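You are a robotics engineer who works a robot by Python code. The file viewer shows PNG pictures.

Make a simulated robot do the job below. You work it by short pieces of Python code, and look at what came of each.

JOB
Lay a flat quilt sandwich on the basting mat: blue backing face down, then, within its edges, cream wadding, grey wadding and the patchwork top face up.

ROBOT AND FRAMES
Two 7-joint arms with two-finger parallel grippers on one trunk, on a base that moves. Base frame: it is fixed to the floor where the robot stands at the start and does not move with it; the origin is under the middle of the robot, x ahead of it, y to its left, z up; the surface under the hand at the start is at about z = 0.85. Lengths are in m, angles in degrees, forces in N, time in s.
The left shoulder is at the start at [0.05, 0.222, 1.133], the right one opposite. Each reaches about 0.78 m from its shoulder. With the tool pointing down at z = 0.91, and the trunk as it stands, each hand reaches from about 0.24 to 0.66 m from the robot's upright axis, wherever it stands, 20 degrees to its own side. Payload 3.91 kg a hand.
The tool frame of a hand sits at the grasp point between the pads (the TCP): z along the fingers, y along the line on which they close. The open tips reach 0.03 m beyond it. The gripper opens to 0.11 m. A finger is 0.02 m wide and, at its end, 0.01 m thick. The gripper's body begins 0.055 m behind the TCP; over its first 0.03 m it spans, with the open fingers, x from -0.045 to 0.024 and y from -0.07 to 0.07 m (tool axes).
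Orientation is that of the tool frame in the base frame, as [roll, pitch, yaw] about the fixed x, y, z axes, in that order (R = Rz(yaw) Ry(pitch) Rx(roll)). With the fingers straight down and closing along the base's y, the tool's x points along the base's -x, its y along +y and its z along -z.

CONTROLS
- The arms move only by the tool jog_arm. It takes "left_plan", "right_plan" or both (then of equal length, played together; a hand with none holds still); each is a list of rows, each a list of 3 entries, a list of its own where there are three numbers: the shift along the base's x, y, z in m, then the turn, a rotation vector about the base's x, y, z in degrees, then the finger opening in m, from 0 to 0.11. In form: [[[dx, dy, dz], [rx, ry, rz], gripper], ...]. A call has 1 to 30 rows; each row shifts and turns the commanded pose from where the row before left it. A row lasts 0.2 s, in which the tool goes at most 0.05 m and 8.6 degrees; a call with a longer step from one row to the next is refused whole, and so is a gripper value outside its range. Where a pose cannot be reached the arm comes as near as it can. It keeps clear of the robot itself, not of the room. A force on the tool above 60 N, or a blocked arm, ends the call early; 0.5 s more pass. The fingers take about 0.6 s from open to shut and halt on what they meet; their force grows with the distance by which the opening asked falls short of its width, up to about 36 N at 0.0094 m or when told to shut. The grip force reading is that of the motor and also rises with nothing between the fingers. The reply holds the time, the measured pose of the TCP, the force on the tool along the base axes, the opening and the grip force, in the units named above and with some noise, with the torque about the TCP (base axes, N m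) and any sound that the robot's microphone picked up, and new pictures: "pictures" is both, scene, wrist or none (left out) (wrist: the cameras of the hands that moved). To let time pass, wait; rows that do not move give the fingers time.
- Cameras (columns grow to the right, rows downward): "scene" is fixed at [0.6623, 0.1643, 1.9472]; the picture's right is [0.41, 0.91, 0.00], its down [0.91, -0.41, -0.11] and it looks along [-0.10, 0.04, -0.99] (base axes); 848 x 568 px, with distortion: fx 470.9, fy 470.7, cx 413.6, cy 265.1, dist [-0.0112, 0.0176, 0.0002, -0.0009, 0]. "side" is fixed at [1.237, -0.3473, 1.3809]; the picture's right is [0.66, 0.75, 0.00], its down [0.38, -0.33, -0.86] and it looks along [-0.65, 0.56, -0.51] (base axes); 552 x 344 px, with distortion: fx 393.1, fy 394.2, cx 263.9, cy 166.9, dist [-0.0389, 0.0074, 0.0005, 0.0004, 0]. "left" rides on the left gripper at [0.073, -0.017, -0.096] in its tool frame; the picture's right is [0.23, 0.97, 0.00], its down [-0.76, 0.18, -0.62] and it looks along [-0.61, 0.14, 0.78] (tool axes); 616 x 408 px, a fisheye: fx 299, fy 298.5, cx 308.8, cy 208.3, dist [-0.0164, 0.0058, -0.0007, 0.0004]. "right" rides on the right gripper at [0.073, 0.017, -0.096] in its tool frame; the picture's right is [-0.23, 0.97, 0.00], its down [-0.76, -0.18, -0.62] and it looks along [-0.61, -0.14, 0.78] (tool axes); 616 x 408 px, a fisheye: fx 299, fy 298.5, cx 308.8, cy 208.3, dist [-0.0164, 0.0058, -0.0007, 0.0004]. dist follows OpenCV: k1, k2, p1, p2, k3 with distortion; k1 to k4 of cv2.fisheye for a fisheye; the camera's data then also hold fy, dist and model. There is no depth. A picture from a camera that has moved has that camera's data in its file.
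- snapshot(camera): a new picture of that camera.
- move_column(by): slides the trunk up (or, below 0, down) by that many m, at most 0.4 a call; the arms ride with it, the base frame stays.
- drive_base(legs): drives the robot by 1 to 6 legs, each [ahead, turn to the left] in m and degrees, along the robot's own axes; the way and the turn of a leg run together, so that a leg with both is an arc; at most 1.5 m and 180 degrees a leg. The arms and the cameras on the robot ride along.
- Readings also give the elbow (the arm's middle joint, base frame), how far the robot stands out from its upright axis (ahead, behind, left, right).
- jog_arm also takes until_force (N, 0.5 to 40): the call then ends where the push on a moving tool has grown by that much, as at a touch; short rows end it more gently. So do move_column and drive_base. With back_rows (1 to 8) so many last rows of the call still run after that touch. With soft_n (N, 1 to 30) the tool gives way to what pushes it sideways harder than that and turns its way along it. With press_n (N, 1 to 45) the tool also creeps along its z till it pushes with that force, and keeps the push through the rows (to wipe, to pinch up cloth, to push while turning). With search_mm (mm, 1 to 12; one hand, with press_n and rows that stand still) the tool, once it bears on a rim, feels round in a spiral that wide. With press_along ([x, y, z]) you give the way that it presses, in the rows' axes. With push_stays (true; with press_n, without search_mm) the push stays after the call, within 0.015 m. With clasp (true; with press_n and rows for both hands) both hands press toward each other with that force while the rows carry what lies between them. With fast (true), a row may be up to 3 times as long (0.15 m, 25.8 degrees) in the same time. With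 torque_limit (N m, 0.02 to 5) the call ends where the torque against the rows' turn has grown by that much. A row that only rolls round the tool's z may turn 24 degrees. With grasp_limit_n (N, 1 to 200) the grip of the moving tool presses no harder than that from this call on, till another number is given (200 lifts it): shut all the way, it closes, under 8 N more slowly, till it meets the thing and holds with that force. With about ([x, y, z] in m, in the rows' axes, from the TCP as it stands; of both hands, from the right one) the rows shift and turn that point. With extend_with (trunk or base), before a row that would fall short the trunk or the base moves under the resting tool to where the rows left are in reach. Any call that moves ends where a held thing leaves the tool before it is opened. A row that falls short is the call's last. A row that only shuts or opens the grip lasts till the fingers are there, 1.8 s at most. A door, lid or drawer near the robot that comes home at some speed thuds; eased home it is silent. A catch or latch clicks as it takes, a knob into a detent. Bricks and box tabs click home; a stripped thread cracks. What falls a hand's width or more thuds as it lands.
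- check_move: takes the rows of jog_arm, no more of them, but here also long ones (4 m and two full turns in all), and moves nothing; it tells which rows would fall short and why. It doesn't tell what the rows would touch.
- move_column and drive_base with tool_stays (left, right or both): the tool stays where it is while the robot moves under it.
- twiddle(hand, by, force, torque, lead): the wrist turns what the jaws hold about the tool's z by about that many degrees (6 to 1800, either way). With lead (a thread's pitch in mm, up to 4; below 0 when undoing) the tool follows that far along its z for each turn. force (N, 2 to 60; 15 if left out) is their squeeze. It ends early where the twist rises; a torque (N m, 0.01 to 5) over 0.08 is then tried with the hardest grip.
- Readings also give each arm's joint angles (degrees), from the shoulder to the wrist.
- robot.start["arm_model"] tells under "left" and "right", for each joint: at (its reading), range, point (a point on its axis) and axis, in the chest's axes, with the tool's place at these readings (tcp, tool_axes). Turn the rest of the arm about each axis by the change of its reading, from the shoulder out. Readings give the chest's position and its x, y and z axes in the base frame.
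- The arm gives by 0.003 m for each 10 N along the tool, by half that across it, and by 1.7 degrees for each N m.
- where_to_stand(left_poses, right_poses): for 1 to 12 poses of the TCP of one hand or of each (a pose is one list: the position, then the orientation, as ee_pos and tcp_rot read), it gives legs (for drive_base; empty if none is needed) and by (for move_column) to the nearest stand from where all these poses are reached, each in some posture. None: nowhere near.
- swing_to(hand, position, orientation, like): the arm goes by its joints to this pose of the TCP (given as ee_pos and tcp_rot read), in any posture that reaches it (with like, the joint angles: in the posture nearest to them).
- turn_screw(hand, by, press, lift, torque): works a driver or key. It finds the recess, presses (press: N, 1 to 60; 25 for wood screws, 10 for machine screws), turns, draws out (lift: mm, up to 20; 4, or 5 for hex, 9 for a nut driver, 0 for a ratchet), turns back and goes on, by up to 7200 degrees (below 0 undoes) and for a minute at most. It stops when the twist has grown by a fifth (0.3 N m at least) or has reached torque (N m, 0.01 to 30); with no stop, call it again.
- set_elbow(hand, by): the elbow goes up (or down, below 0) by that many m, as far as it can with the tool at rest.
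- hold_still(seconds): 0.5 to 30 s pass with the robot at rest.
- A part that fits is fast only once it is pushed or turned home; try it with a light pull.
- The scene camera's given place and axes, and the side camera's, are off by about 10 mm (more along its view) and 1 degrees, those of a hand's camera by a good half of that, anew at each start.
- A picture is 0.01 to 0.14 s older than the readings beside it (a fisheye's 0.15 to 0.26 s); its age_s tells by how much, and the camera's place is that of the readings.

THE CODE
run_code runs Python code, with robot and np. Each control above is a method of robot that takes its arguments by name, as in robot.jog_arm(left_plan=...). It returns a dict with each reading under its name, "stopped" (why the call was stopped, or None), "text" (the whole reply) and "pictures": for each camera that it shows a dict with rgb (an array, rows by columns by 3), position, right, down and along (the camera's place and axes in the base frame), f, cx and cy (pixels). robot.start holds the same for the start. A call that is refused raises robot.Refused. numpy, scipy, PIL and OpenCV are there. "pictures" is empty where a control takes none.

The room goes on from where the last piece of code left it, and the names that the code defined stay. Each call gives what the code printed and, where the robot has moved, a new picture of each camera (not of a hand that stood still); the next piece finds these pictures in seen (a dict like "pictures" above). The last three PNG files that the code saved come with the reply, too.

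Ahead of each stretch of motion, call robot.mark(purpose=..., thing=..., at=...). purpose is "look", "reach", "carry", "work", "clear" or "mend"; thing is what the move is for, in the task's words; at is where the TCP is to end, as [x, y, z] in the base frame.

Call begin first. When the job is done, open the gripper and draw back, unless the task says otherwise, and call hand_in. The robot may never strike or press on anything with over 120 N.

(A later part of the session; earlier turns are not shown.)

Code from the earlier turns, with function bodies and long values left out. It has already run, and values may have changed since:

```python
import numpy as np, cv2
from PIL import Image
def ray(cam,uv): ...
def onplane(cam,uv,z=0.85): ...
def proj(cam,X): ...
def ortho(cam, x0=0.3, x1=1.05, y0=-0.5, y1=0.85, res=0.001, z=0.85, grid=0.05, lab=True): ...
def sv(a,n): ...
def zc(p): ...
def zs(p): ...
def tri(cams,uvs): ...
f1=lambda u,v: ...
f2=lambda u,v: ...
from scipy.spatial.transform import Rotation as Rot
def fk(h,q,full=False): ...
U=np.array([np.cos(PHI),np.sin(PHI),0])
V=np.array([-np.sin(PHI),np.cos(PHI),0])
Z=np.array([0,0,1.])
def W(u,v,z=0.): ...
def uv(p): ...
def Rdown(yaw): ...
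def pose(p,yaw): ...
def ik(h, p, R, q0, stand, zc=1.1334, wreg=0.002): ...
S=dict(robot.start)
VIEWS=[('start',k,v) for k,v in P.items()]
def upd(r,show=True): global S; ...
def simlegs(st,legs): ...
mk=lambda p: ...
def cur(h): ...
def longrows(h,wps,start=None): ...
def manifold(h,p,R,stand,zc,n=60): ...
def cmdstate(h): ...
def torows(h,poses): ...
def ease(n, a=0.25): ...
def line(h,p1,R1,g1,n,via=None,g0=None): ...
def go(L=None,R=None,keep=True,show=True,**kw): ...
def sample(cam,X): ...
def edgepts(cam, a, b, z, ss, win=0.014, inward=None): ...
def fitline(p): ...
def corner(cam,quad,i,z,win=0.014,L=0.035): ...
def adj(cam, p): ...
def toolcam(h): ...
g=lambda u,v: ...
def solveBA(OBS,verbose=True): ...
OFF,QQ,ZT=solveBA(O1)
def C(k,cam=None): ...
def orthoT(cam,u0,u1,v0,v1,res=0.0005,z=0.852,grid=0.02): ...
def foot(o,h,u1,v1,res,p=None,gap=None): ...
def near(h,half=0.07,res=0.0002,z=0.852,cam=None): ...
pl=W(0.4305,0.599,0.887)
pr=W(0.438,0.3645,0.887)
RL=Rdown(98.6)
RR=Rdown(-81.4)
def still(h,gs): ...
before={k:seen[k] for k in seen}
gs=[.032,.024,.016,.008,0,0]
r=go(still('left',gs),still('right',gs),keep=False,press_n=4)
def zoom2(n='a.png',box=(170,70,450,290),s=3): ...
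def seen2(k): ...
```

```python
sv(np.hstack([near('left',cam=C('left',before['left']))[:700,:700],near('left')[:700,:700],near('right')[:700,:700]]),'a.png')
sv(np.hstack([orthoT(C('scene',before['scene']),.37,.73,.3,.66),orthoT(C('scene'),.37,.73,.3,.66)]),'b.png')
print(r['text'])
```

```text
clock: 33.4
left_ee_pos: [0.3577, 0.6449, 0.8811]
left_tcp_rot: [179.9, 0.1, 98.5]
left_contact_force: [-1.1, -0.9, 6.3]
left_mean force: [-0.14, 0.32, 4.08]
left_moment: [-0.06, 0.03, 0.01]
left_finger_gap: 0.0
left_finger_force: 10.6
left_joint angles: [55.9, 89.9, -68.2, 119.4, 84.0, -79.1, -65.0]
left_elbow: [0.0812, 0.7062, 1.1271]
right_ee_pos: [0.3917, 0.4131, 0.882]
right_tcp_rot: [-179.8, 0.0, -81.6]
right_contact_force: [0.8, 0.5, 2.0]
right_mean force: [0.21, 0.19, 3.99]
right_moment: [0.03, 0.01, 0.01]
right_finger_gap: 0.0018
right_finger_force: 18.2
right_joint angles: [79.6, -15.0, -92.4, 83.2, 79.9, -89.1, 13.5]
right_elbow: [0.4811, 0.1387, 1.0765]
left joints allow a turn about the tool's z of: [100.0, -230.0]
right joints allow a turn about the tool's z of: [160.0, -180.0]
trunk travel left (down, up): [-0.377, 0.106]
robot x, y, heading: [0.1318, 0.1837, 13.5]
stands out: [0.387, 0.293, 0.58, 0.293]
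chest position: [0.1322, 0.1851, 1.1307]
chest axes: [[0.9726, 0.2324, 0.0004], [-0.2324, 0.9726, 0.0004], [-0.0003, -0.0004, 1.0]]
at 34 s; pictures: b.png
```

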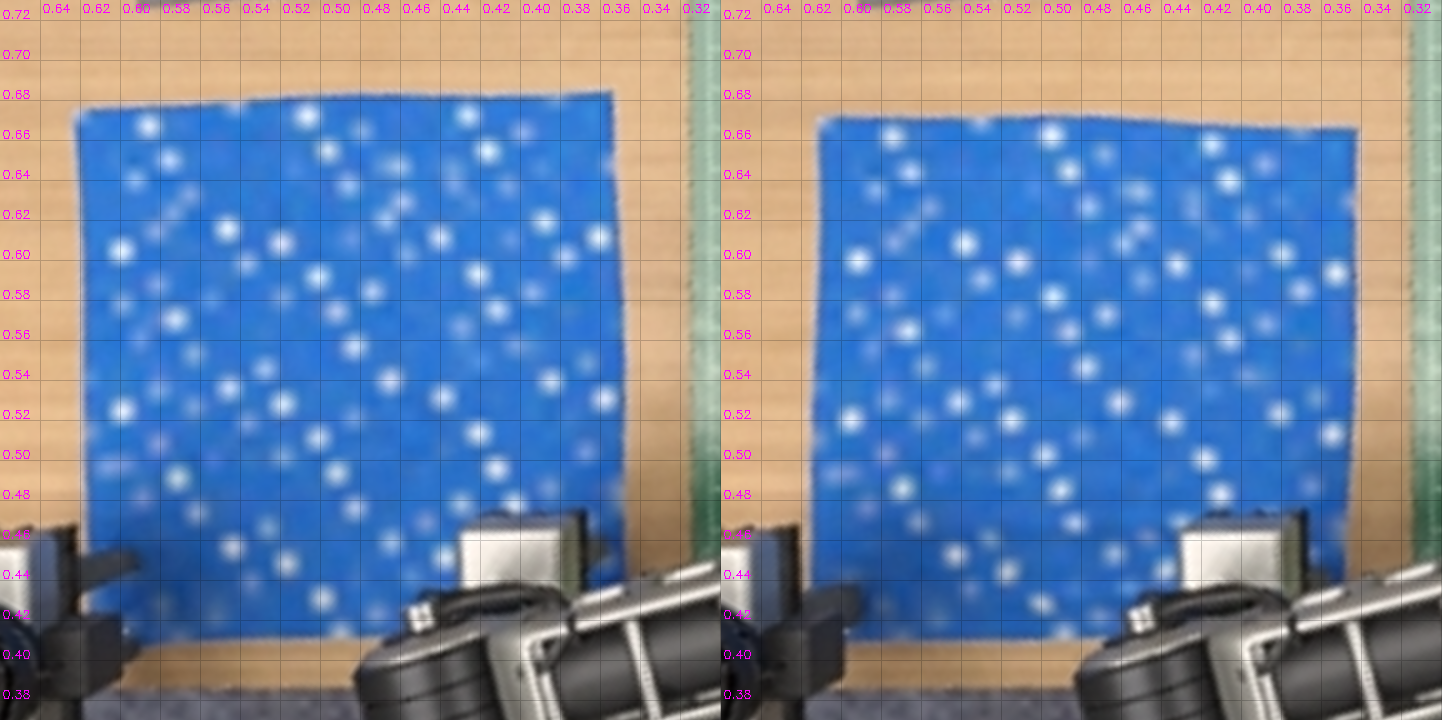

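View /workdir/runs/start0/a.png

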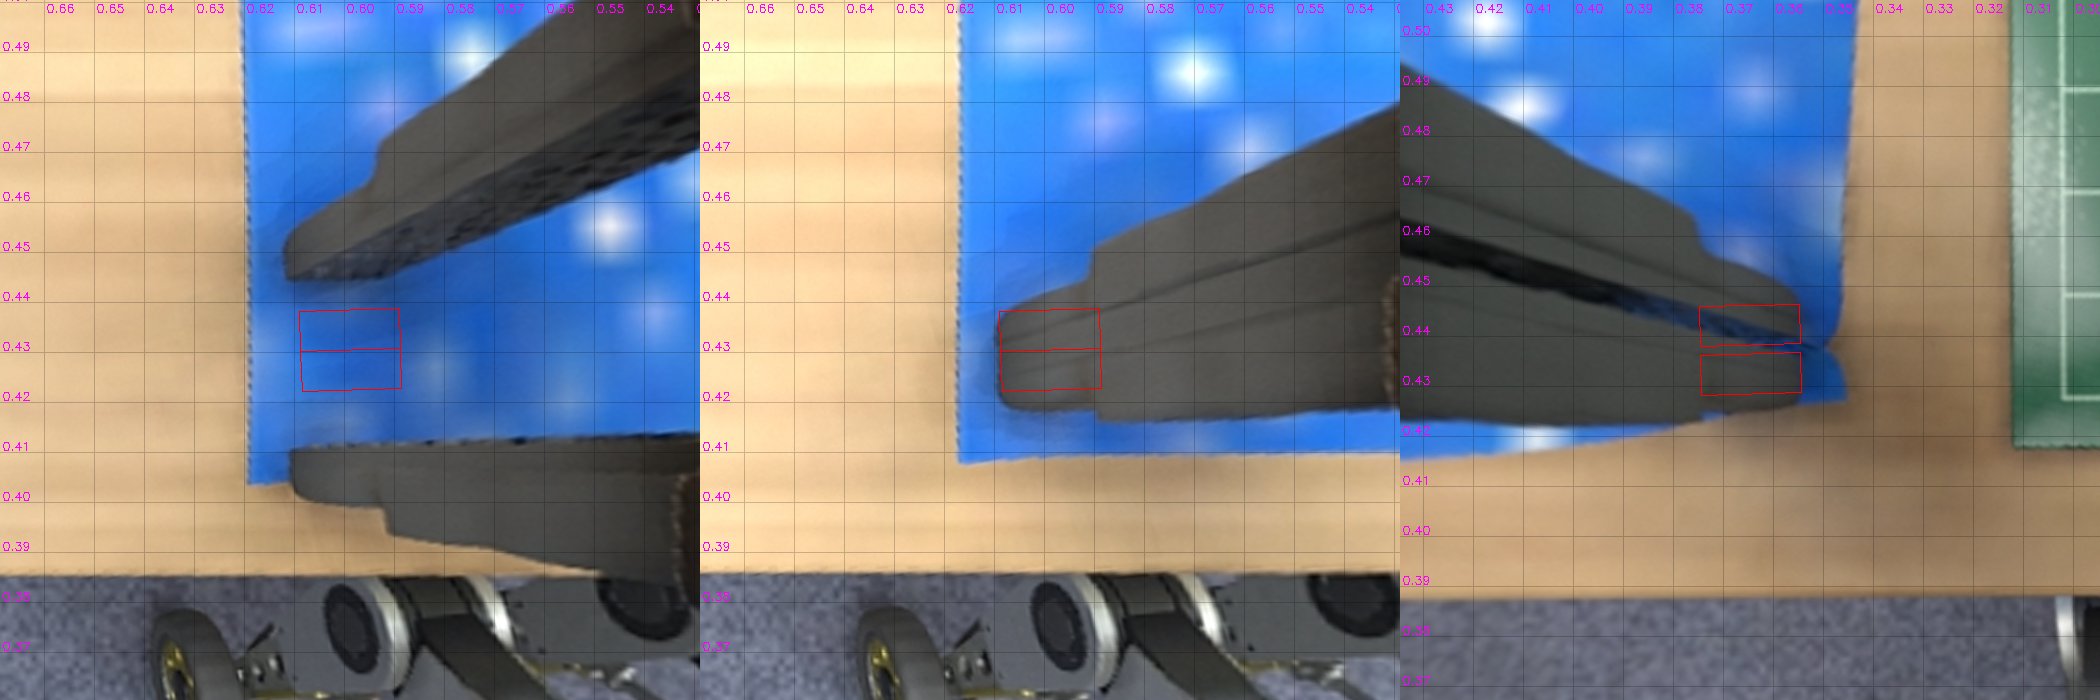

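```python
robot.mark(purpose='mend',thing='blue backing',at=W(0.434,0.598,0.8815).tolist())
CMD={'right':(W(0.4375,0.3645,0.8815),RR,0.)}
RL2=Rdown(97)
r=go([(W(0.432,0.598,0.888),Rdown(97.7),0.0),(W(0.435,0.598,0.888),RL2,0.044),(W(0.435,0.598,0.887),RL2,0.044)])
sv(near('left'),'n1.png')
```

```text
t 34.6 stopped None base [0.1318, 0.1837, 13.5] chest [0.1323, 0.1854, 1.1307]
  left [0.3615 0.6444 0.8857] uv [0.4342 0.5978] rot [-179.9, 0.1, 97.1] F [0.2, 0.1, 0.4] gap 0.0447 0.1 q [56.4, 89.0, -67.4, 118.8, 84.3, -80.8, -66.2]
  right [0.3918 0.4132 0.8819] uv [0.4373 0.3647] rot [-179.8, 0.0, -81.6] F [-0.1, -0.4, 4.3] gap 0.0018 17.6 q [79.6, -15.0, -92.4, 83.2, 79.9, -89.1, 13.5]
["left joints allow a turn about the tool's z of: [100.0, -230.0]"]
at 35 s; pictures: scene, left, side, n1.png
```

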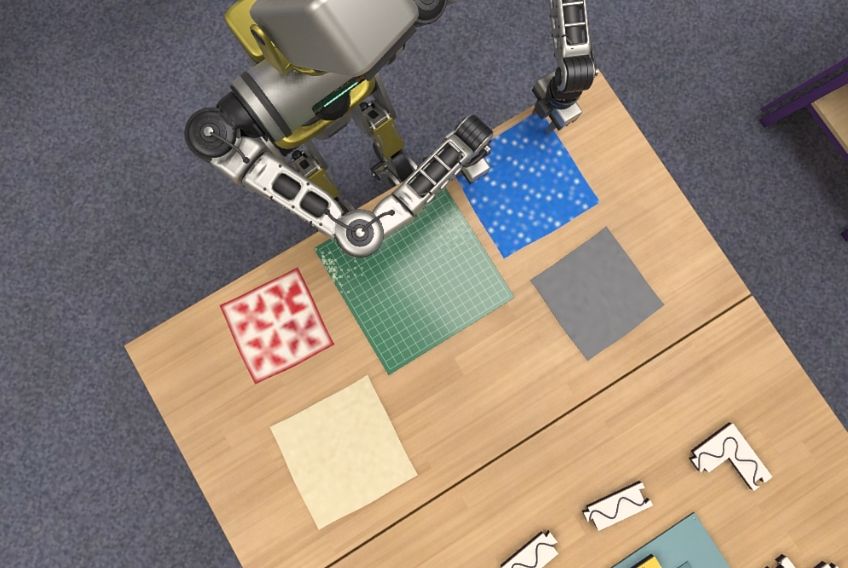

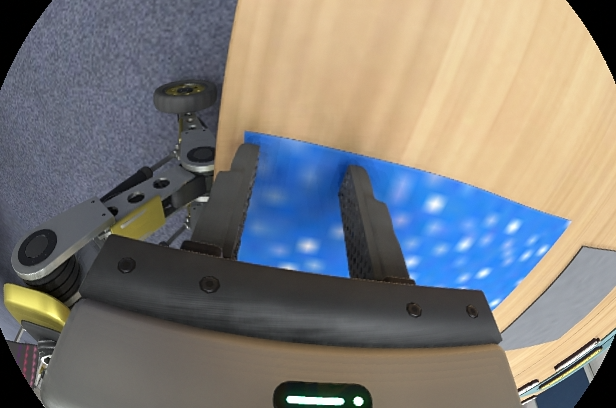

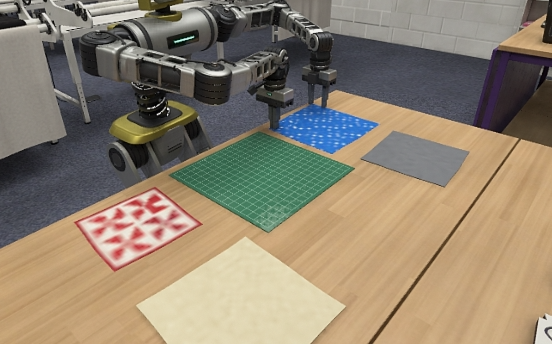

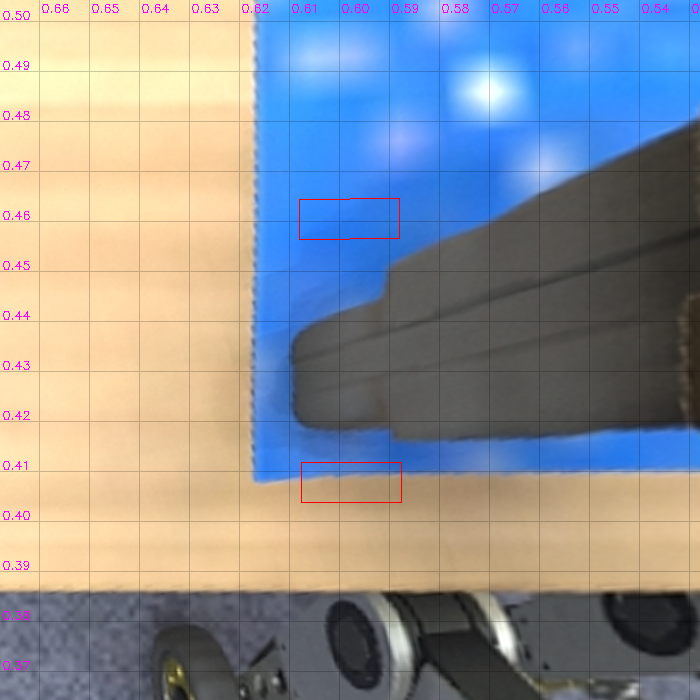

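```python
sv(near('left'),'n2.png')
p=W(0.436,0.598,0.883)
r=go([(p,RL2,0.044)]*4+[(p,RL2,0.0)],keep=False,press_n=4)
zoom2('z1.png')
```

```text
t 36.7 stopped None base [0.1318, 0.1837, 13.5] chest [0.1322, 0.1852, 1.1307]
  left [0.3615 0.6444 0.8801] uv [0.4342 0.5978] rot [-179.9, -0.1, 97.3] F [-0.1, 0.1, 2.9] gap 0.0018 35.0 q [55.8, 88.7, -67.6, 118.5, 83.8, -80.1, -66.0]
  right [0.3917 0.4131 0.8819] uv [0.4372 0.3646] rot [-179.8, 0.0, -81.6] F [0.9, 0.2, 3.5] gap 0.0018 17.6 q [79.6, -15.0, -92.4, 83.2, 79.9, -89.1, 13.5]
["left joints allow a turn about the tool's z of: [100.0, -230.0]"]
at 37 s; pictures: scene, left, side, n2.png, z1.png
```

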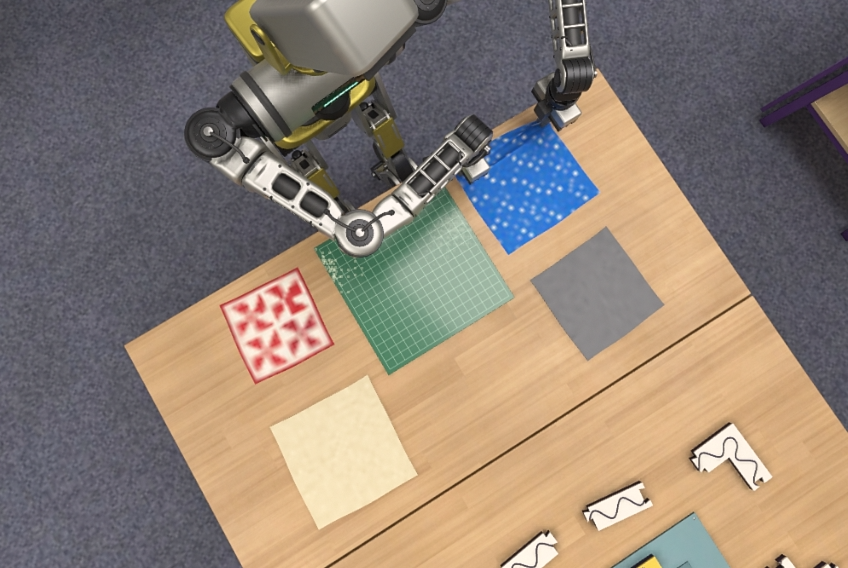

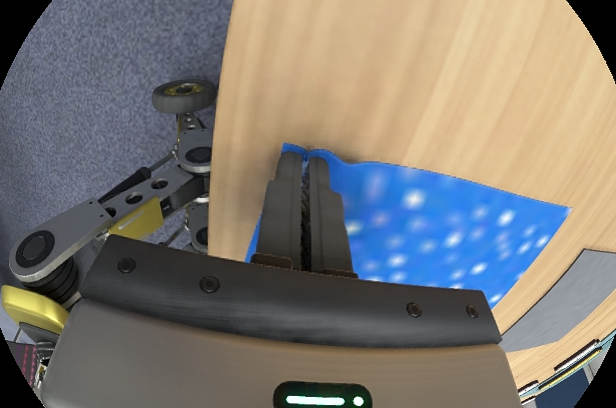

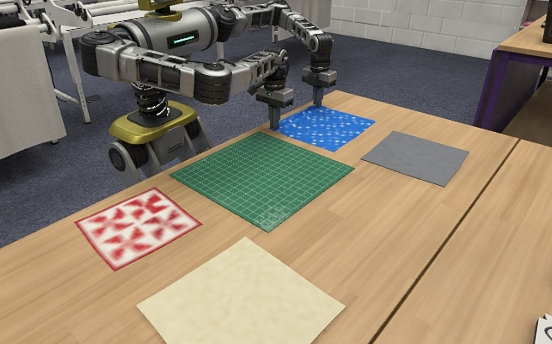

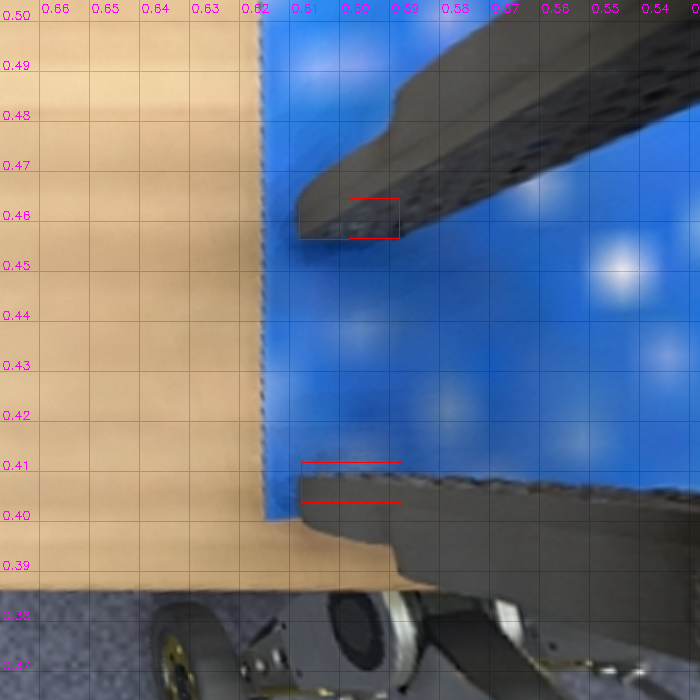

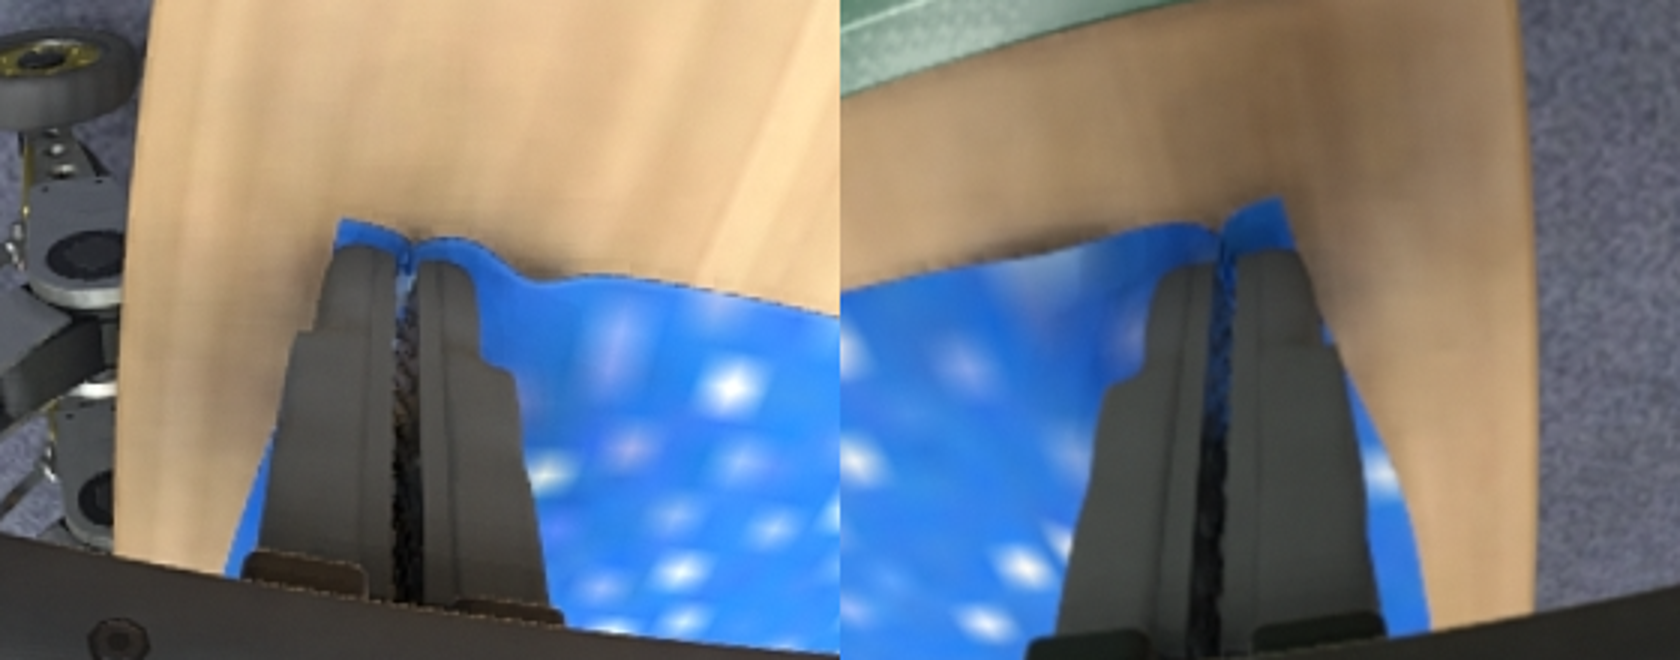

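```python
CMD={}
pl=W(0.47,0.575,1.135);pr=W(0.47,0.3425,1.135)
Lp=line('left',pl,Rdown(96.7),0.,14,via=W(0.46,0.598,1.04),g0=0);Rp=line('right',pr,Rdown(-83.3),0.,14,via=W(0.462,0.365,1.04),g0=0)
c=robot.check_move(left_plan=torows('left',Lp),right_plan=torows('right',Rp));print(c['text'])
if 'every row' in c['text']:
    robot.mark(purpose='carry',thing='blue backing',at=W(0.70,0.26,0.89).tolist())
    r=go(Lp,Rp)
def side(n,box=(150,0,450,250),s=5):
    Image.fromarray(seen2('side')['rgb']).crop(box).resize(((box[2]-box[0])*s,(box[3]-box[1])*s),Image.BICUBIC).save(n)
side('s1.png')
```

```text
every row is in reach
t 40.0 stopped None base [0.1318, 0.1837, 13.5] chest [0.133, 0.1867, 1.1325]
  left [0.4    0.626  1.1358] uv [0.4703 0.5751] rot [-179.9, 0.2, 96.7] F [0.2, 0.5, -0.1] gap 0.0018 34.9 q [125.7, 72.0, -94.7, 103.2, 108.7, -115.6, -61.6]
  right [0.4278 0.3962 1.1323] uv [0.4711 0.3436] rot [179.9, -0.3, -83.2] F [0.6, 0.3, 0.2] gap 0.0018 17.3 q [116.9, -11.3, -81.7, 72.2, 114.7, -100.3, 4.2]
["left joints allow a turn about the tool's z of: [110.0, -230.0]", "right joints allow a turn about the tool's z of: [180.0, -180.0]"]
at 40 s; pictures: scene, right, left, side, s1.png
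```

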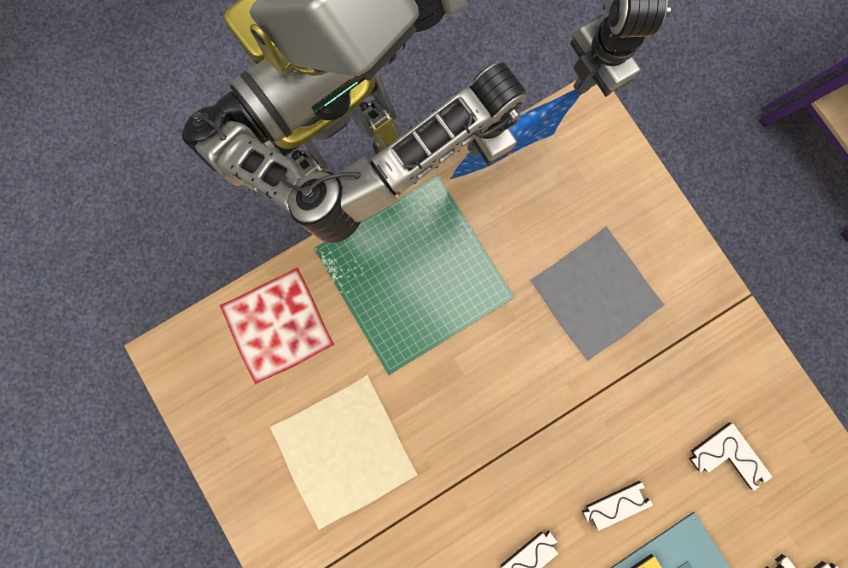

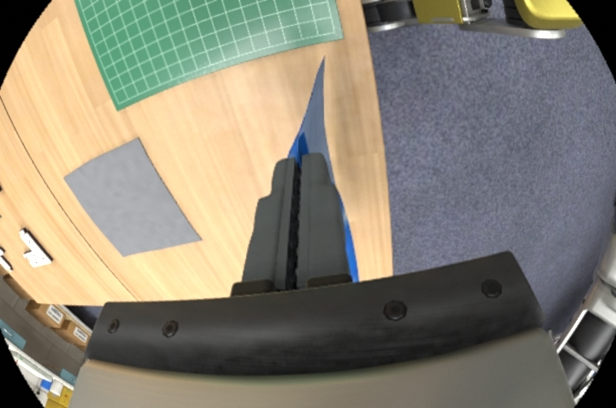

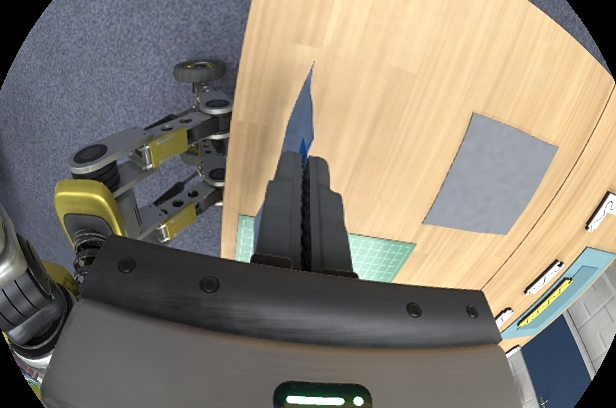

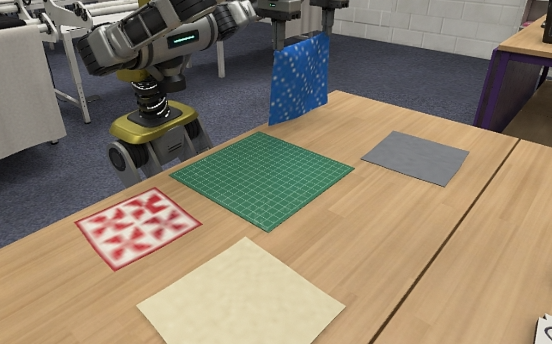

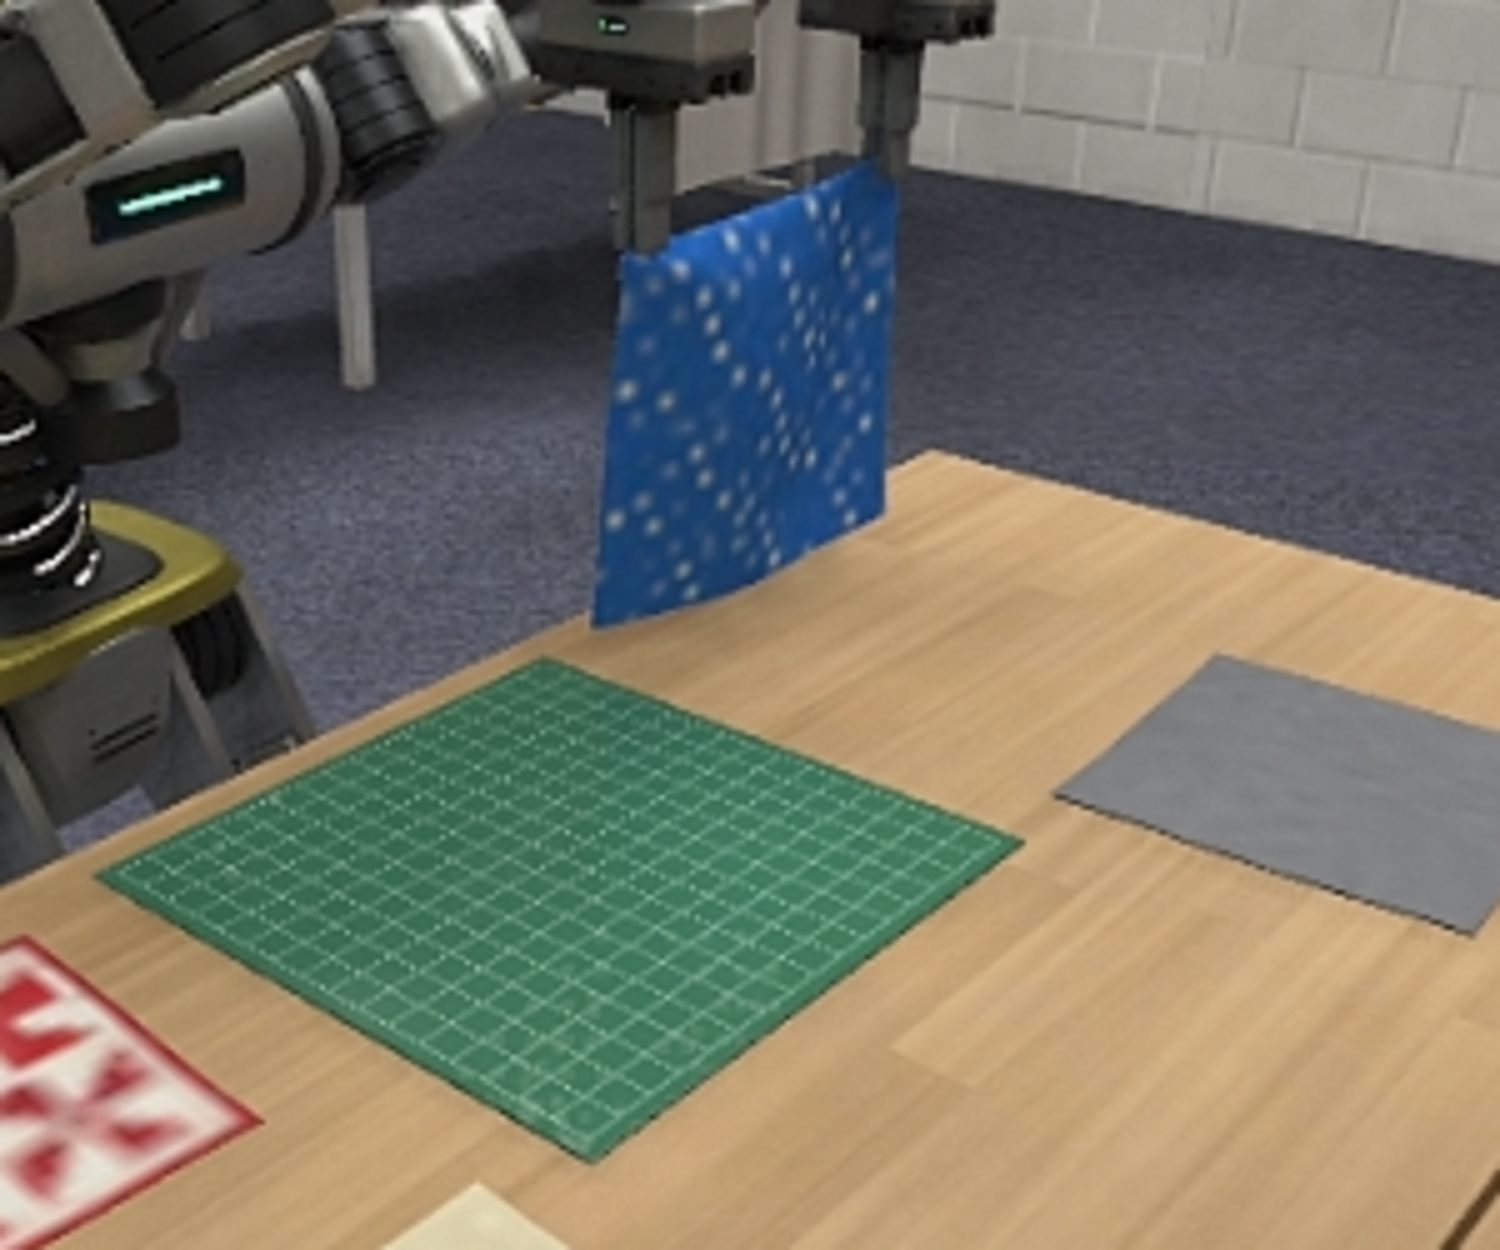

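```python
s5=lambda u,v,b=(150,0),s=5:(b[0]+(u+.5)/s-.5,b[1]+(v+.5)/s-.5)
a=tri([C('side'),C('right')],[s5(592,629),(324,55)]);b=tri([C('side'),C('left')],[s5(885,514),(314,61)])
print(uv(a),a[2],uv(b),b[2],np.linalg.norm(a-b))
a=tri([C('side'),C('scene')],[s5(592,629),(450.5,178.5)]);print(uv(a),a[2])
zoom2('z2.png',(220,40,400,290),4)
```

```text
[0.4462 0.3245] 0.8777138682888032 [0.4783 0.592 ] 0.8808376746068048 0.26947759451102654
[0.4439 0.3295] 0.8753040766415491
at 41 s; pictures: z2.png
```

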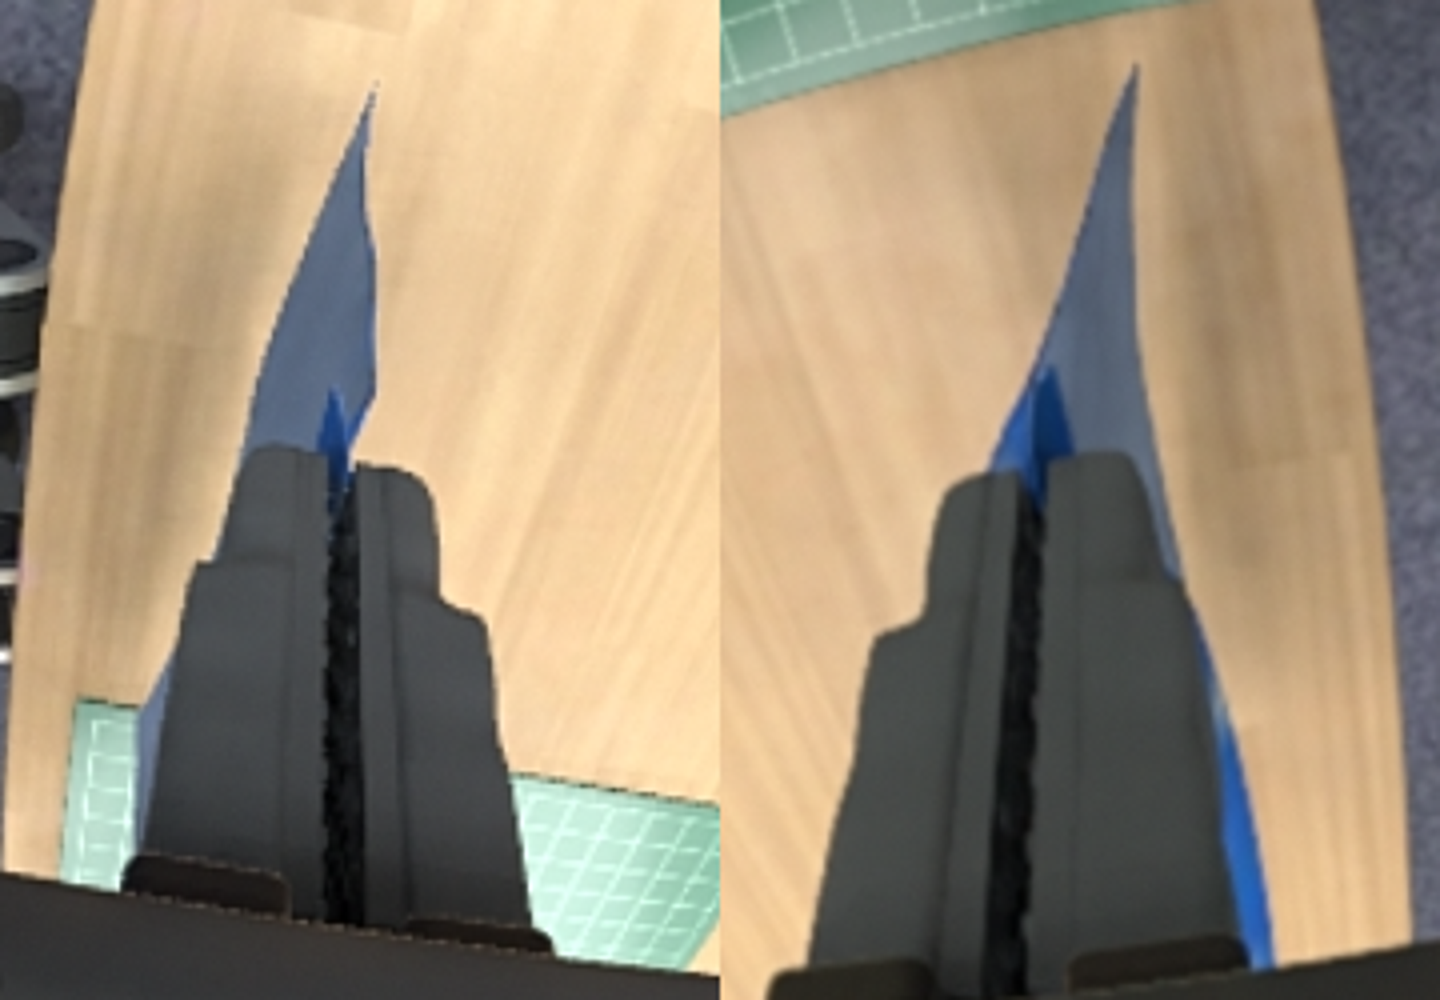

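```python
def pair(us,vs,zs,half,yaw=0.,g=0.,tilt=0.,dl=np.zeros(3),dr=np.zeros(3)):
    # centre path of two hands; yaw in table frame (deg); tilt>0: fingers point ahead
    us,vs,zs,yaw,g,tilt,half=np.broadcast_arrays(us,vs,zs,yaw,g,tilt,half);L=[];R=[]
    for u,v,z,y,gg,t,hf in zip(us,vs,zs,yaw,g,tilt,half):
        Rz=Rot.from_euler('z',y+6.7,degrees=True);a=Rz.apply([0,1,0]);T=Rot.from_rotvec(-a*np.radians(t));c=W(u,v,z)
        L.append((c+a*hf+Rz.apply(dl),T*Rdown(96.7+y),gg));R.append((c-a*hf+Rz.apply(dr),T*Rdown(-83.3+y),gg))
    return L,R
s=ease(13,0.35)
L1,R1=pair(0.47+(0.44-0.47)*s,0.45875+(0.145-0.45875)*s,1.135+0*s,0.11625)
s=ease(16,0.2)
zz=1.135+(0.90-1.135)*s
uu=np.interp(-zz,[-1.135,-1.11,-0.90],[0.44,0.452,0.674])
L2,R2=pair(uu,0.145,zz,0.11625)
c=robot.check_move(left_plan=torows('left',L1+L2),right_plan=torows('right',R1+R2));print(c['text'])
if 'every row' in c['text']:
    robot.mark(purpose='carry',thing='blue backing',at=L2[-1][0].tolist())
    r=go(L1+L2,R1+R2)
    side('s2.png',(130,50,400,260),5);zoom2('z3.png',(150,40,470,290),3)
```

```text
every row is in reach
t 47.3 stopped None base [0.1318, 0.1837, 13.5] chest [0.1338, 0.1864, 1.1329]
  left [0.6384 0.3401 0.9007] uv [0.6737 0.2633] rot [-179.9, 0.2, 96.7] F [0.1, 0.2, -0.2] gap 0.0018 34.4 q [95.4, 8.3, -109.1, 64.5, 103.1, -76.0, -43.1]
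  right [0.6666 0.1093 0.8975] uv [0.6748 0.0308] rot [179.6, 0.2, -83.1] F [-0.6, 0.3, -0.2] gap 0.0018 18.2 q [85.2, 39.1, -91.5, 85.7, 87.0, -85.4, -36.7]
["left joints allow a turn about the tool's z of: [130.0, -230.0]", "right joints allow a turn about the tool's z of: [210.0, -130.0]"]
at 47 s; pictures: scene, right, left, side, s2.png, z3.png
```

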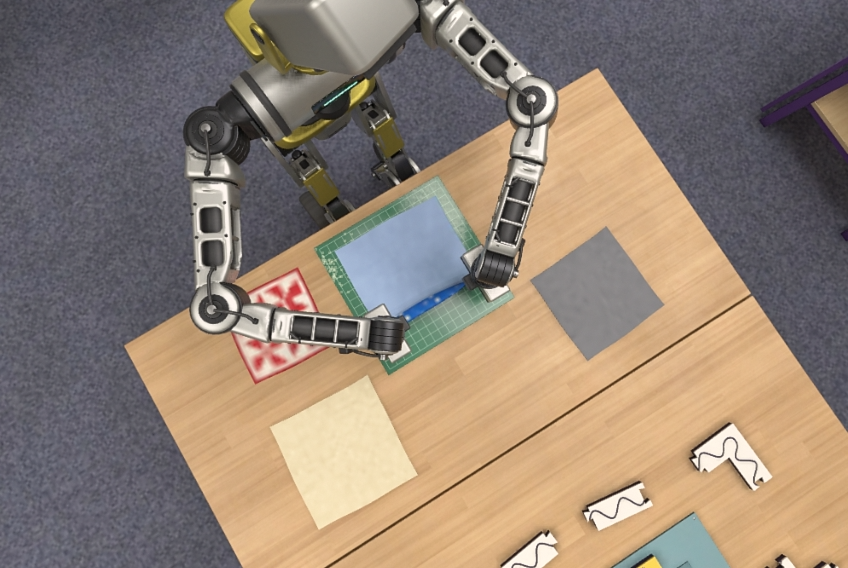

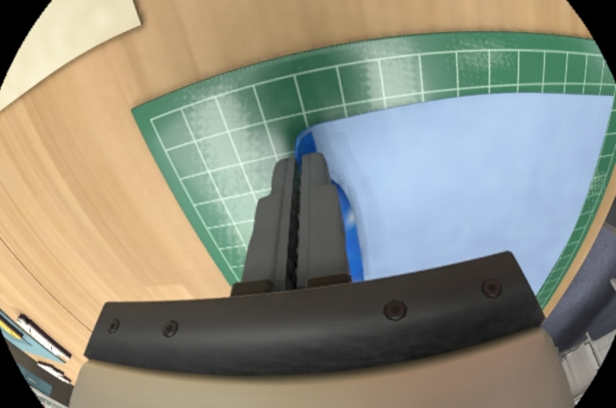

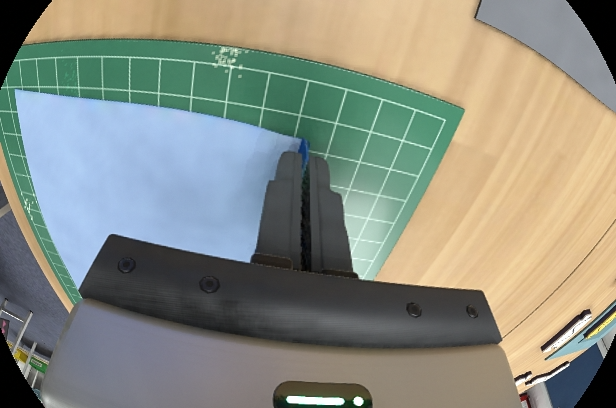

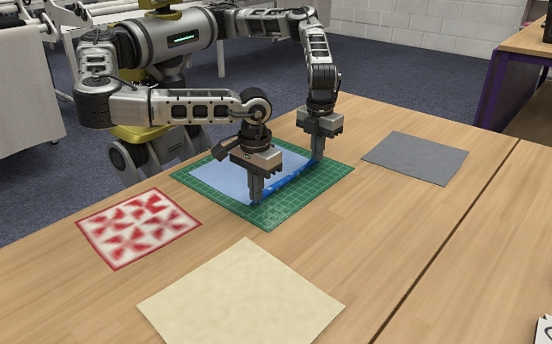

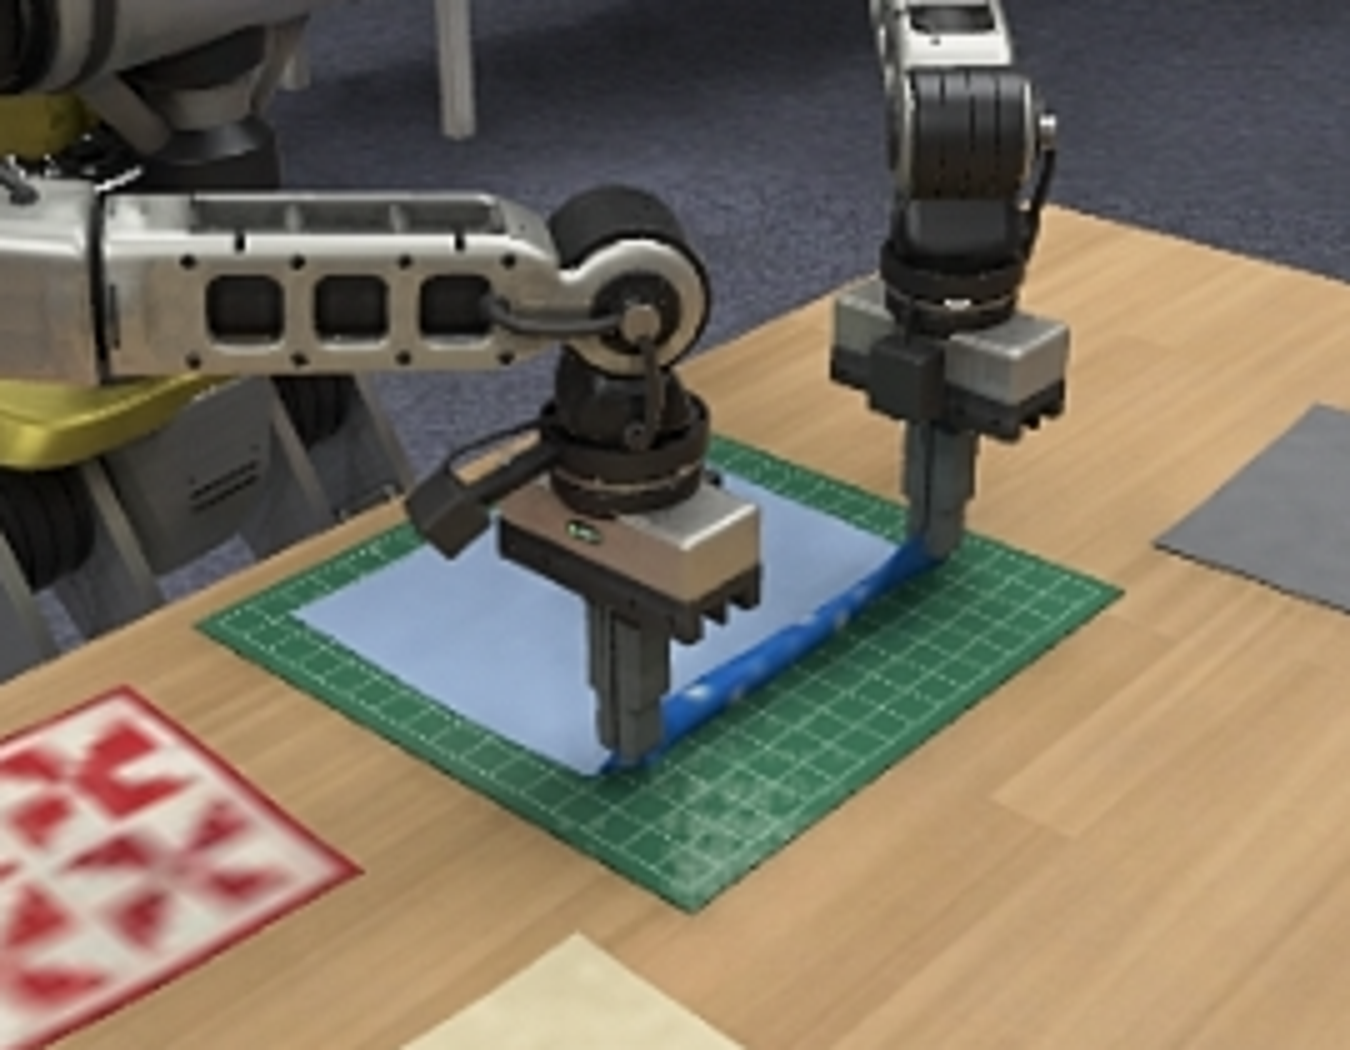

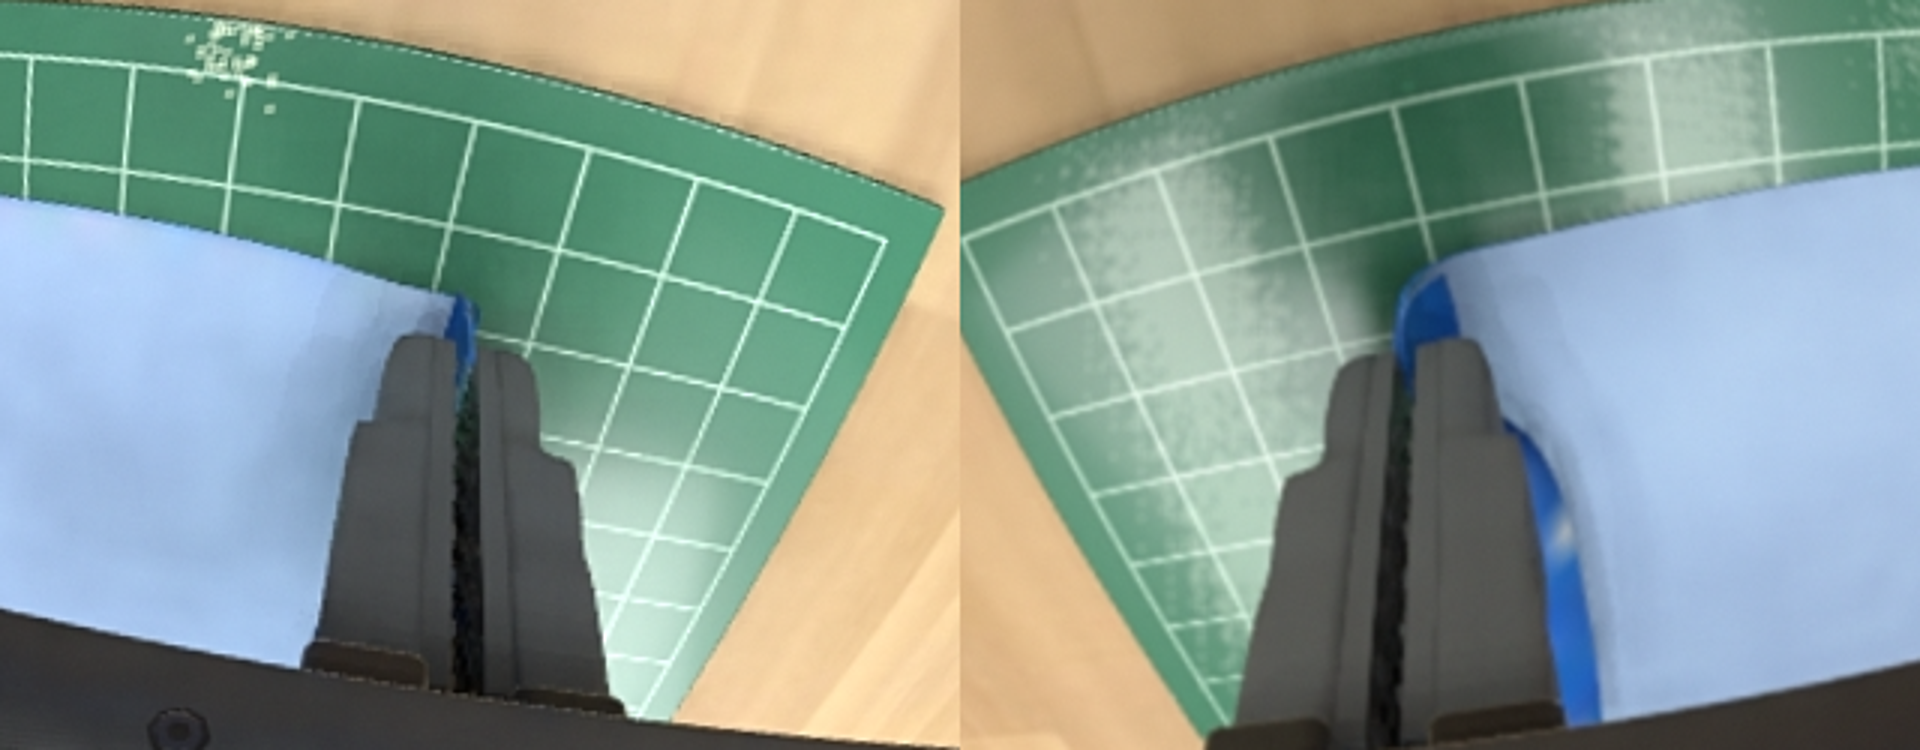

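```python
sv(orthoT(C('scene'),.39,.79,-.055,.345,z=0.854),'o1.png')
```

```text
at 47 s; pictures: o1.png
```

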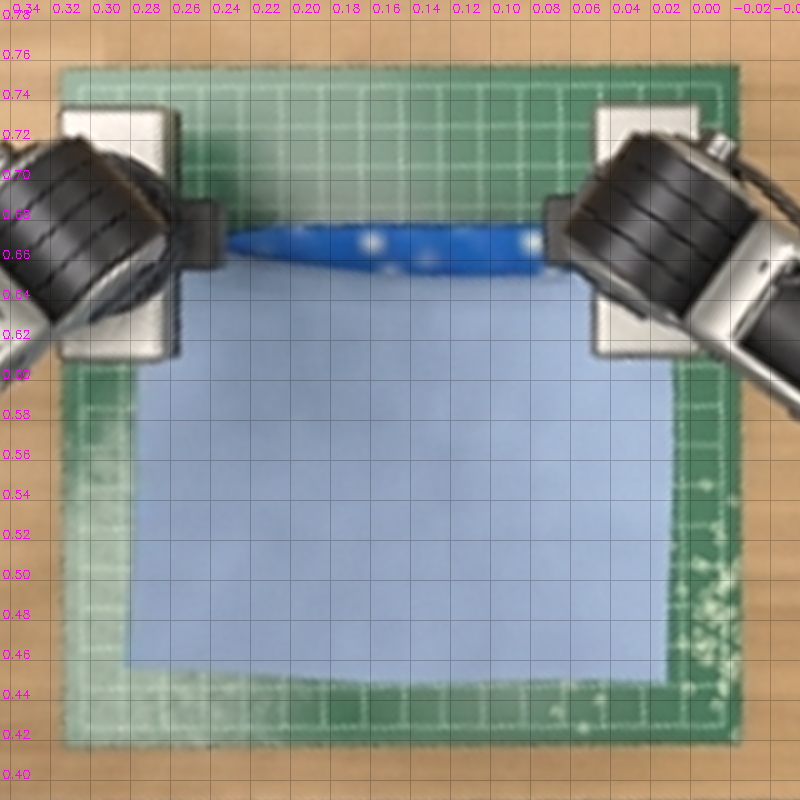

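```python
L,R=pair([0.676,0.68,0.684,0.686],0.145,[0.90,0.901,0.903,0.905],0.11625,g=[0.02,0.05,0.08,0.08])
robot.mark(purpose='clear',thing='blue backing',at=L[-1][0].tolist())
r=go(L,R)
side('s3.png',(130,50,400,260),5);zoom2('z4.png',(150,40,470,290),3)
```

```text
t 48.5 stopped None base [0.1318, 0.1837, 13.5] chest [0.1338, 0.1863, 1.1329]
  left [0.65   0.3401 0.9067] uv [0.6852 0.2619] rot [-179.8, 0.2, 96.7] F [0.0, 0.3, -0.4] gap 0.0805 0.0 q [95.0, 6.6, -108.3, 59.8, 103.6, -77.3, -45.8]
  right [0.678  0.109  0.9028] uv [0.6861 0.0292] rot [179.6, 0.2, -83.1] F [-0.2, -0.8, -0.9] gap 0.0796 0.0 q [85.7, 37.9, -91.0, 82.6, 87.4, -86.1, -38.6]
["left joints allow a turn about the tool's z of: [120.0, -230.0]", "right joints allow a turn about the tool's z of: [210.0, -130.0]"]
at 49 s; pictures: scene, right, left, side, s3.png, z4.png
```

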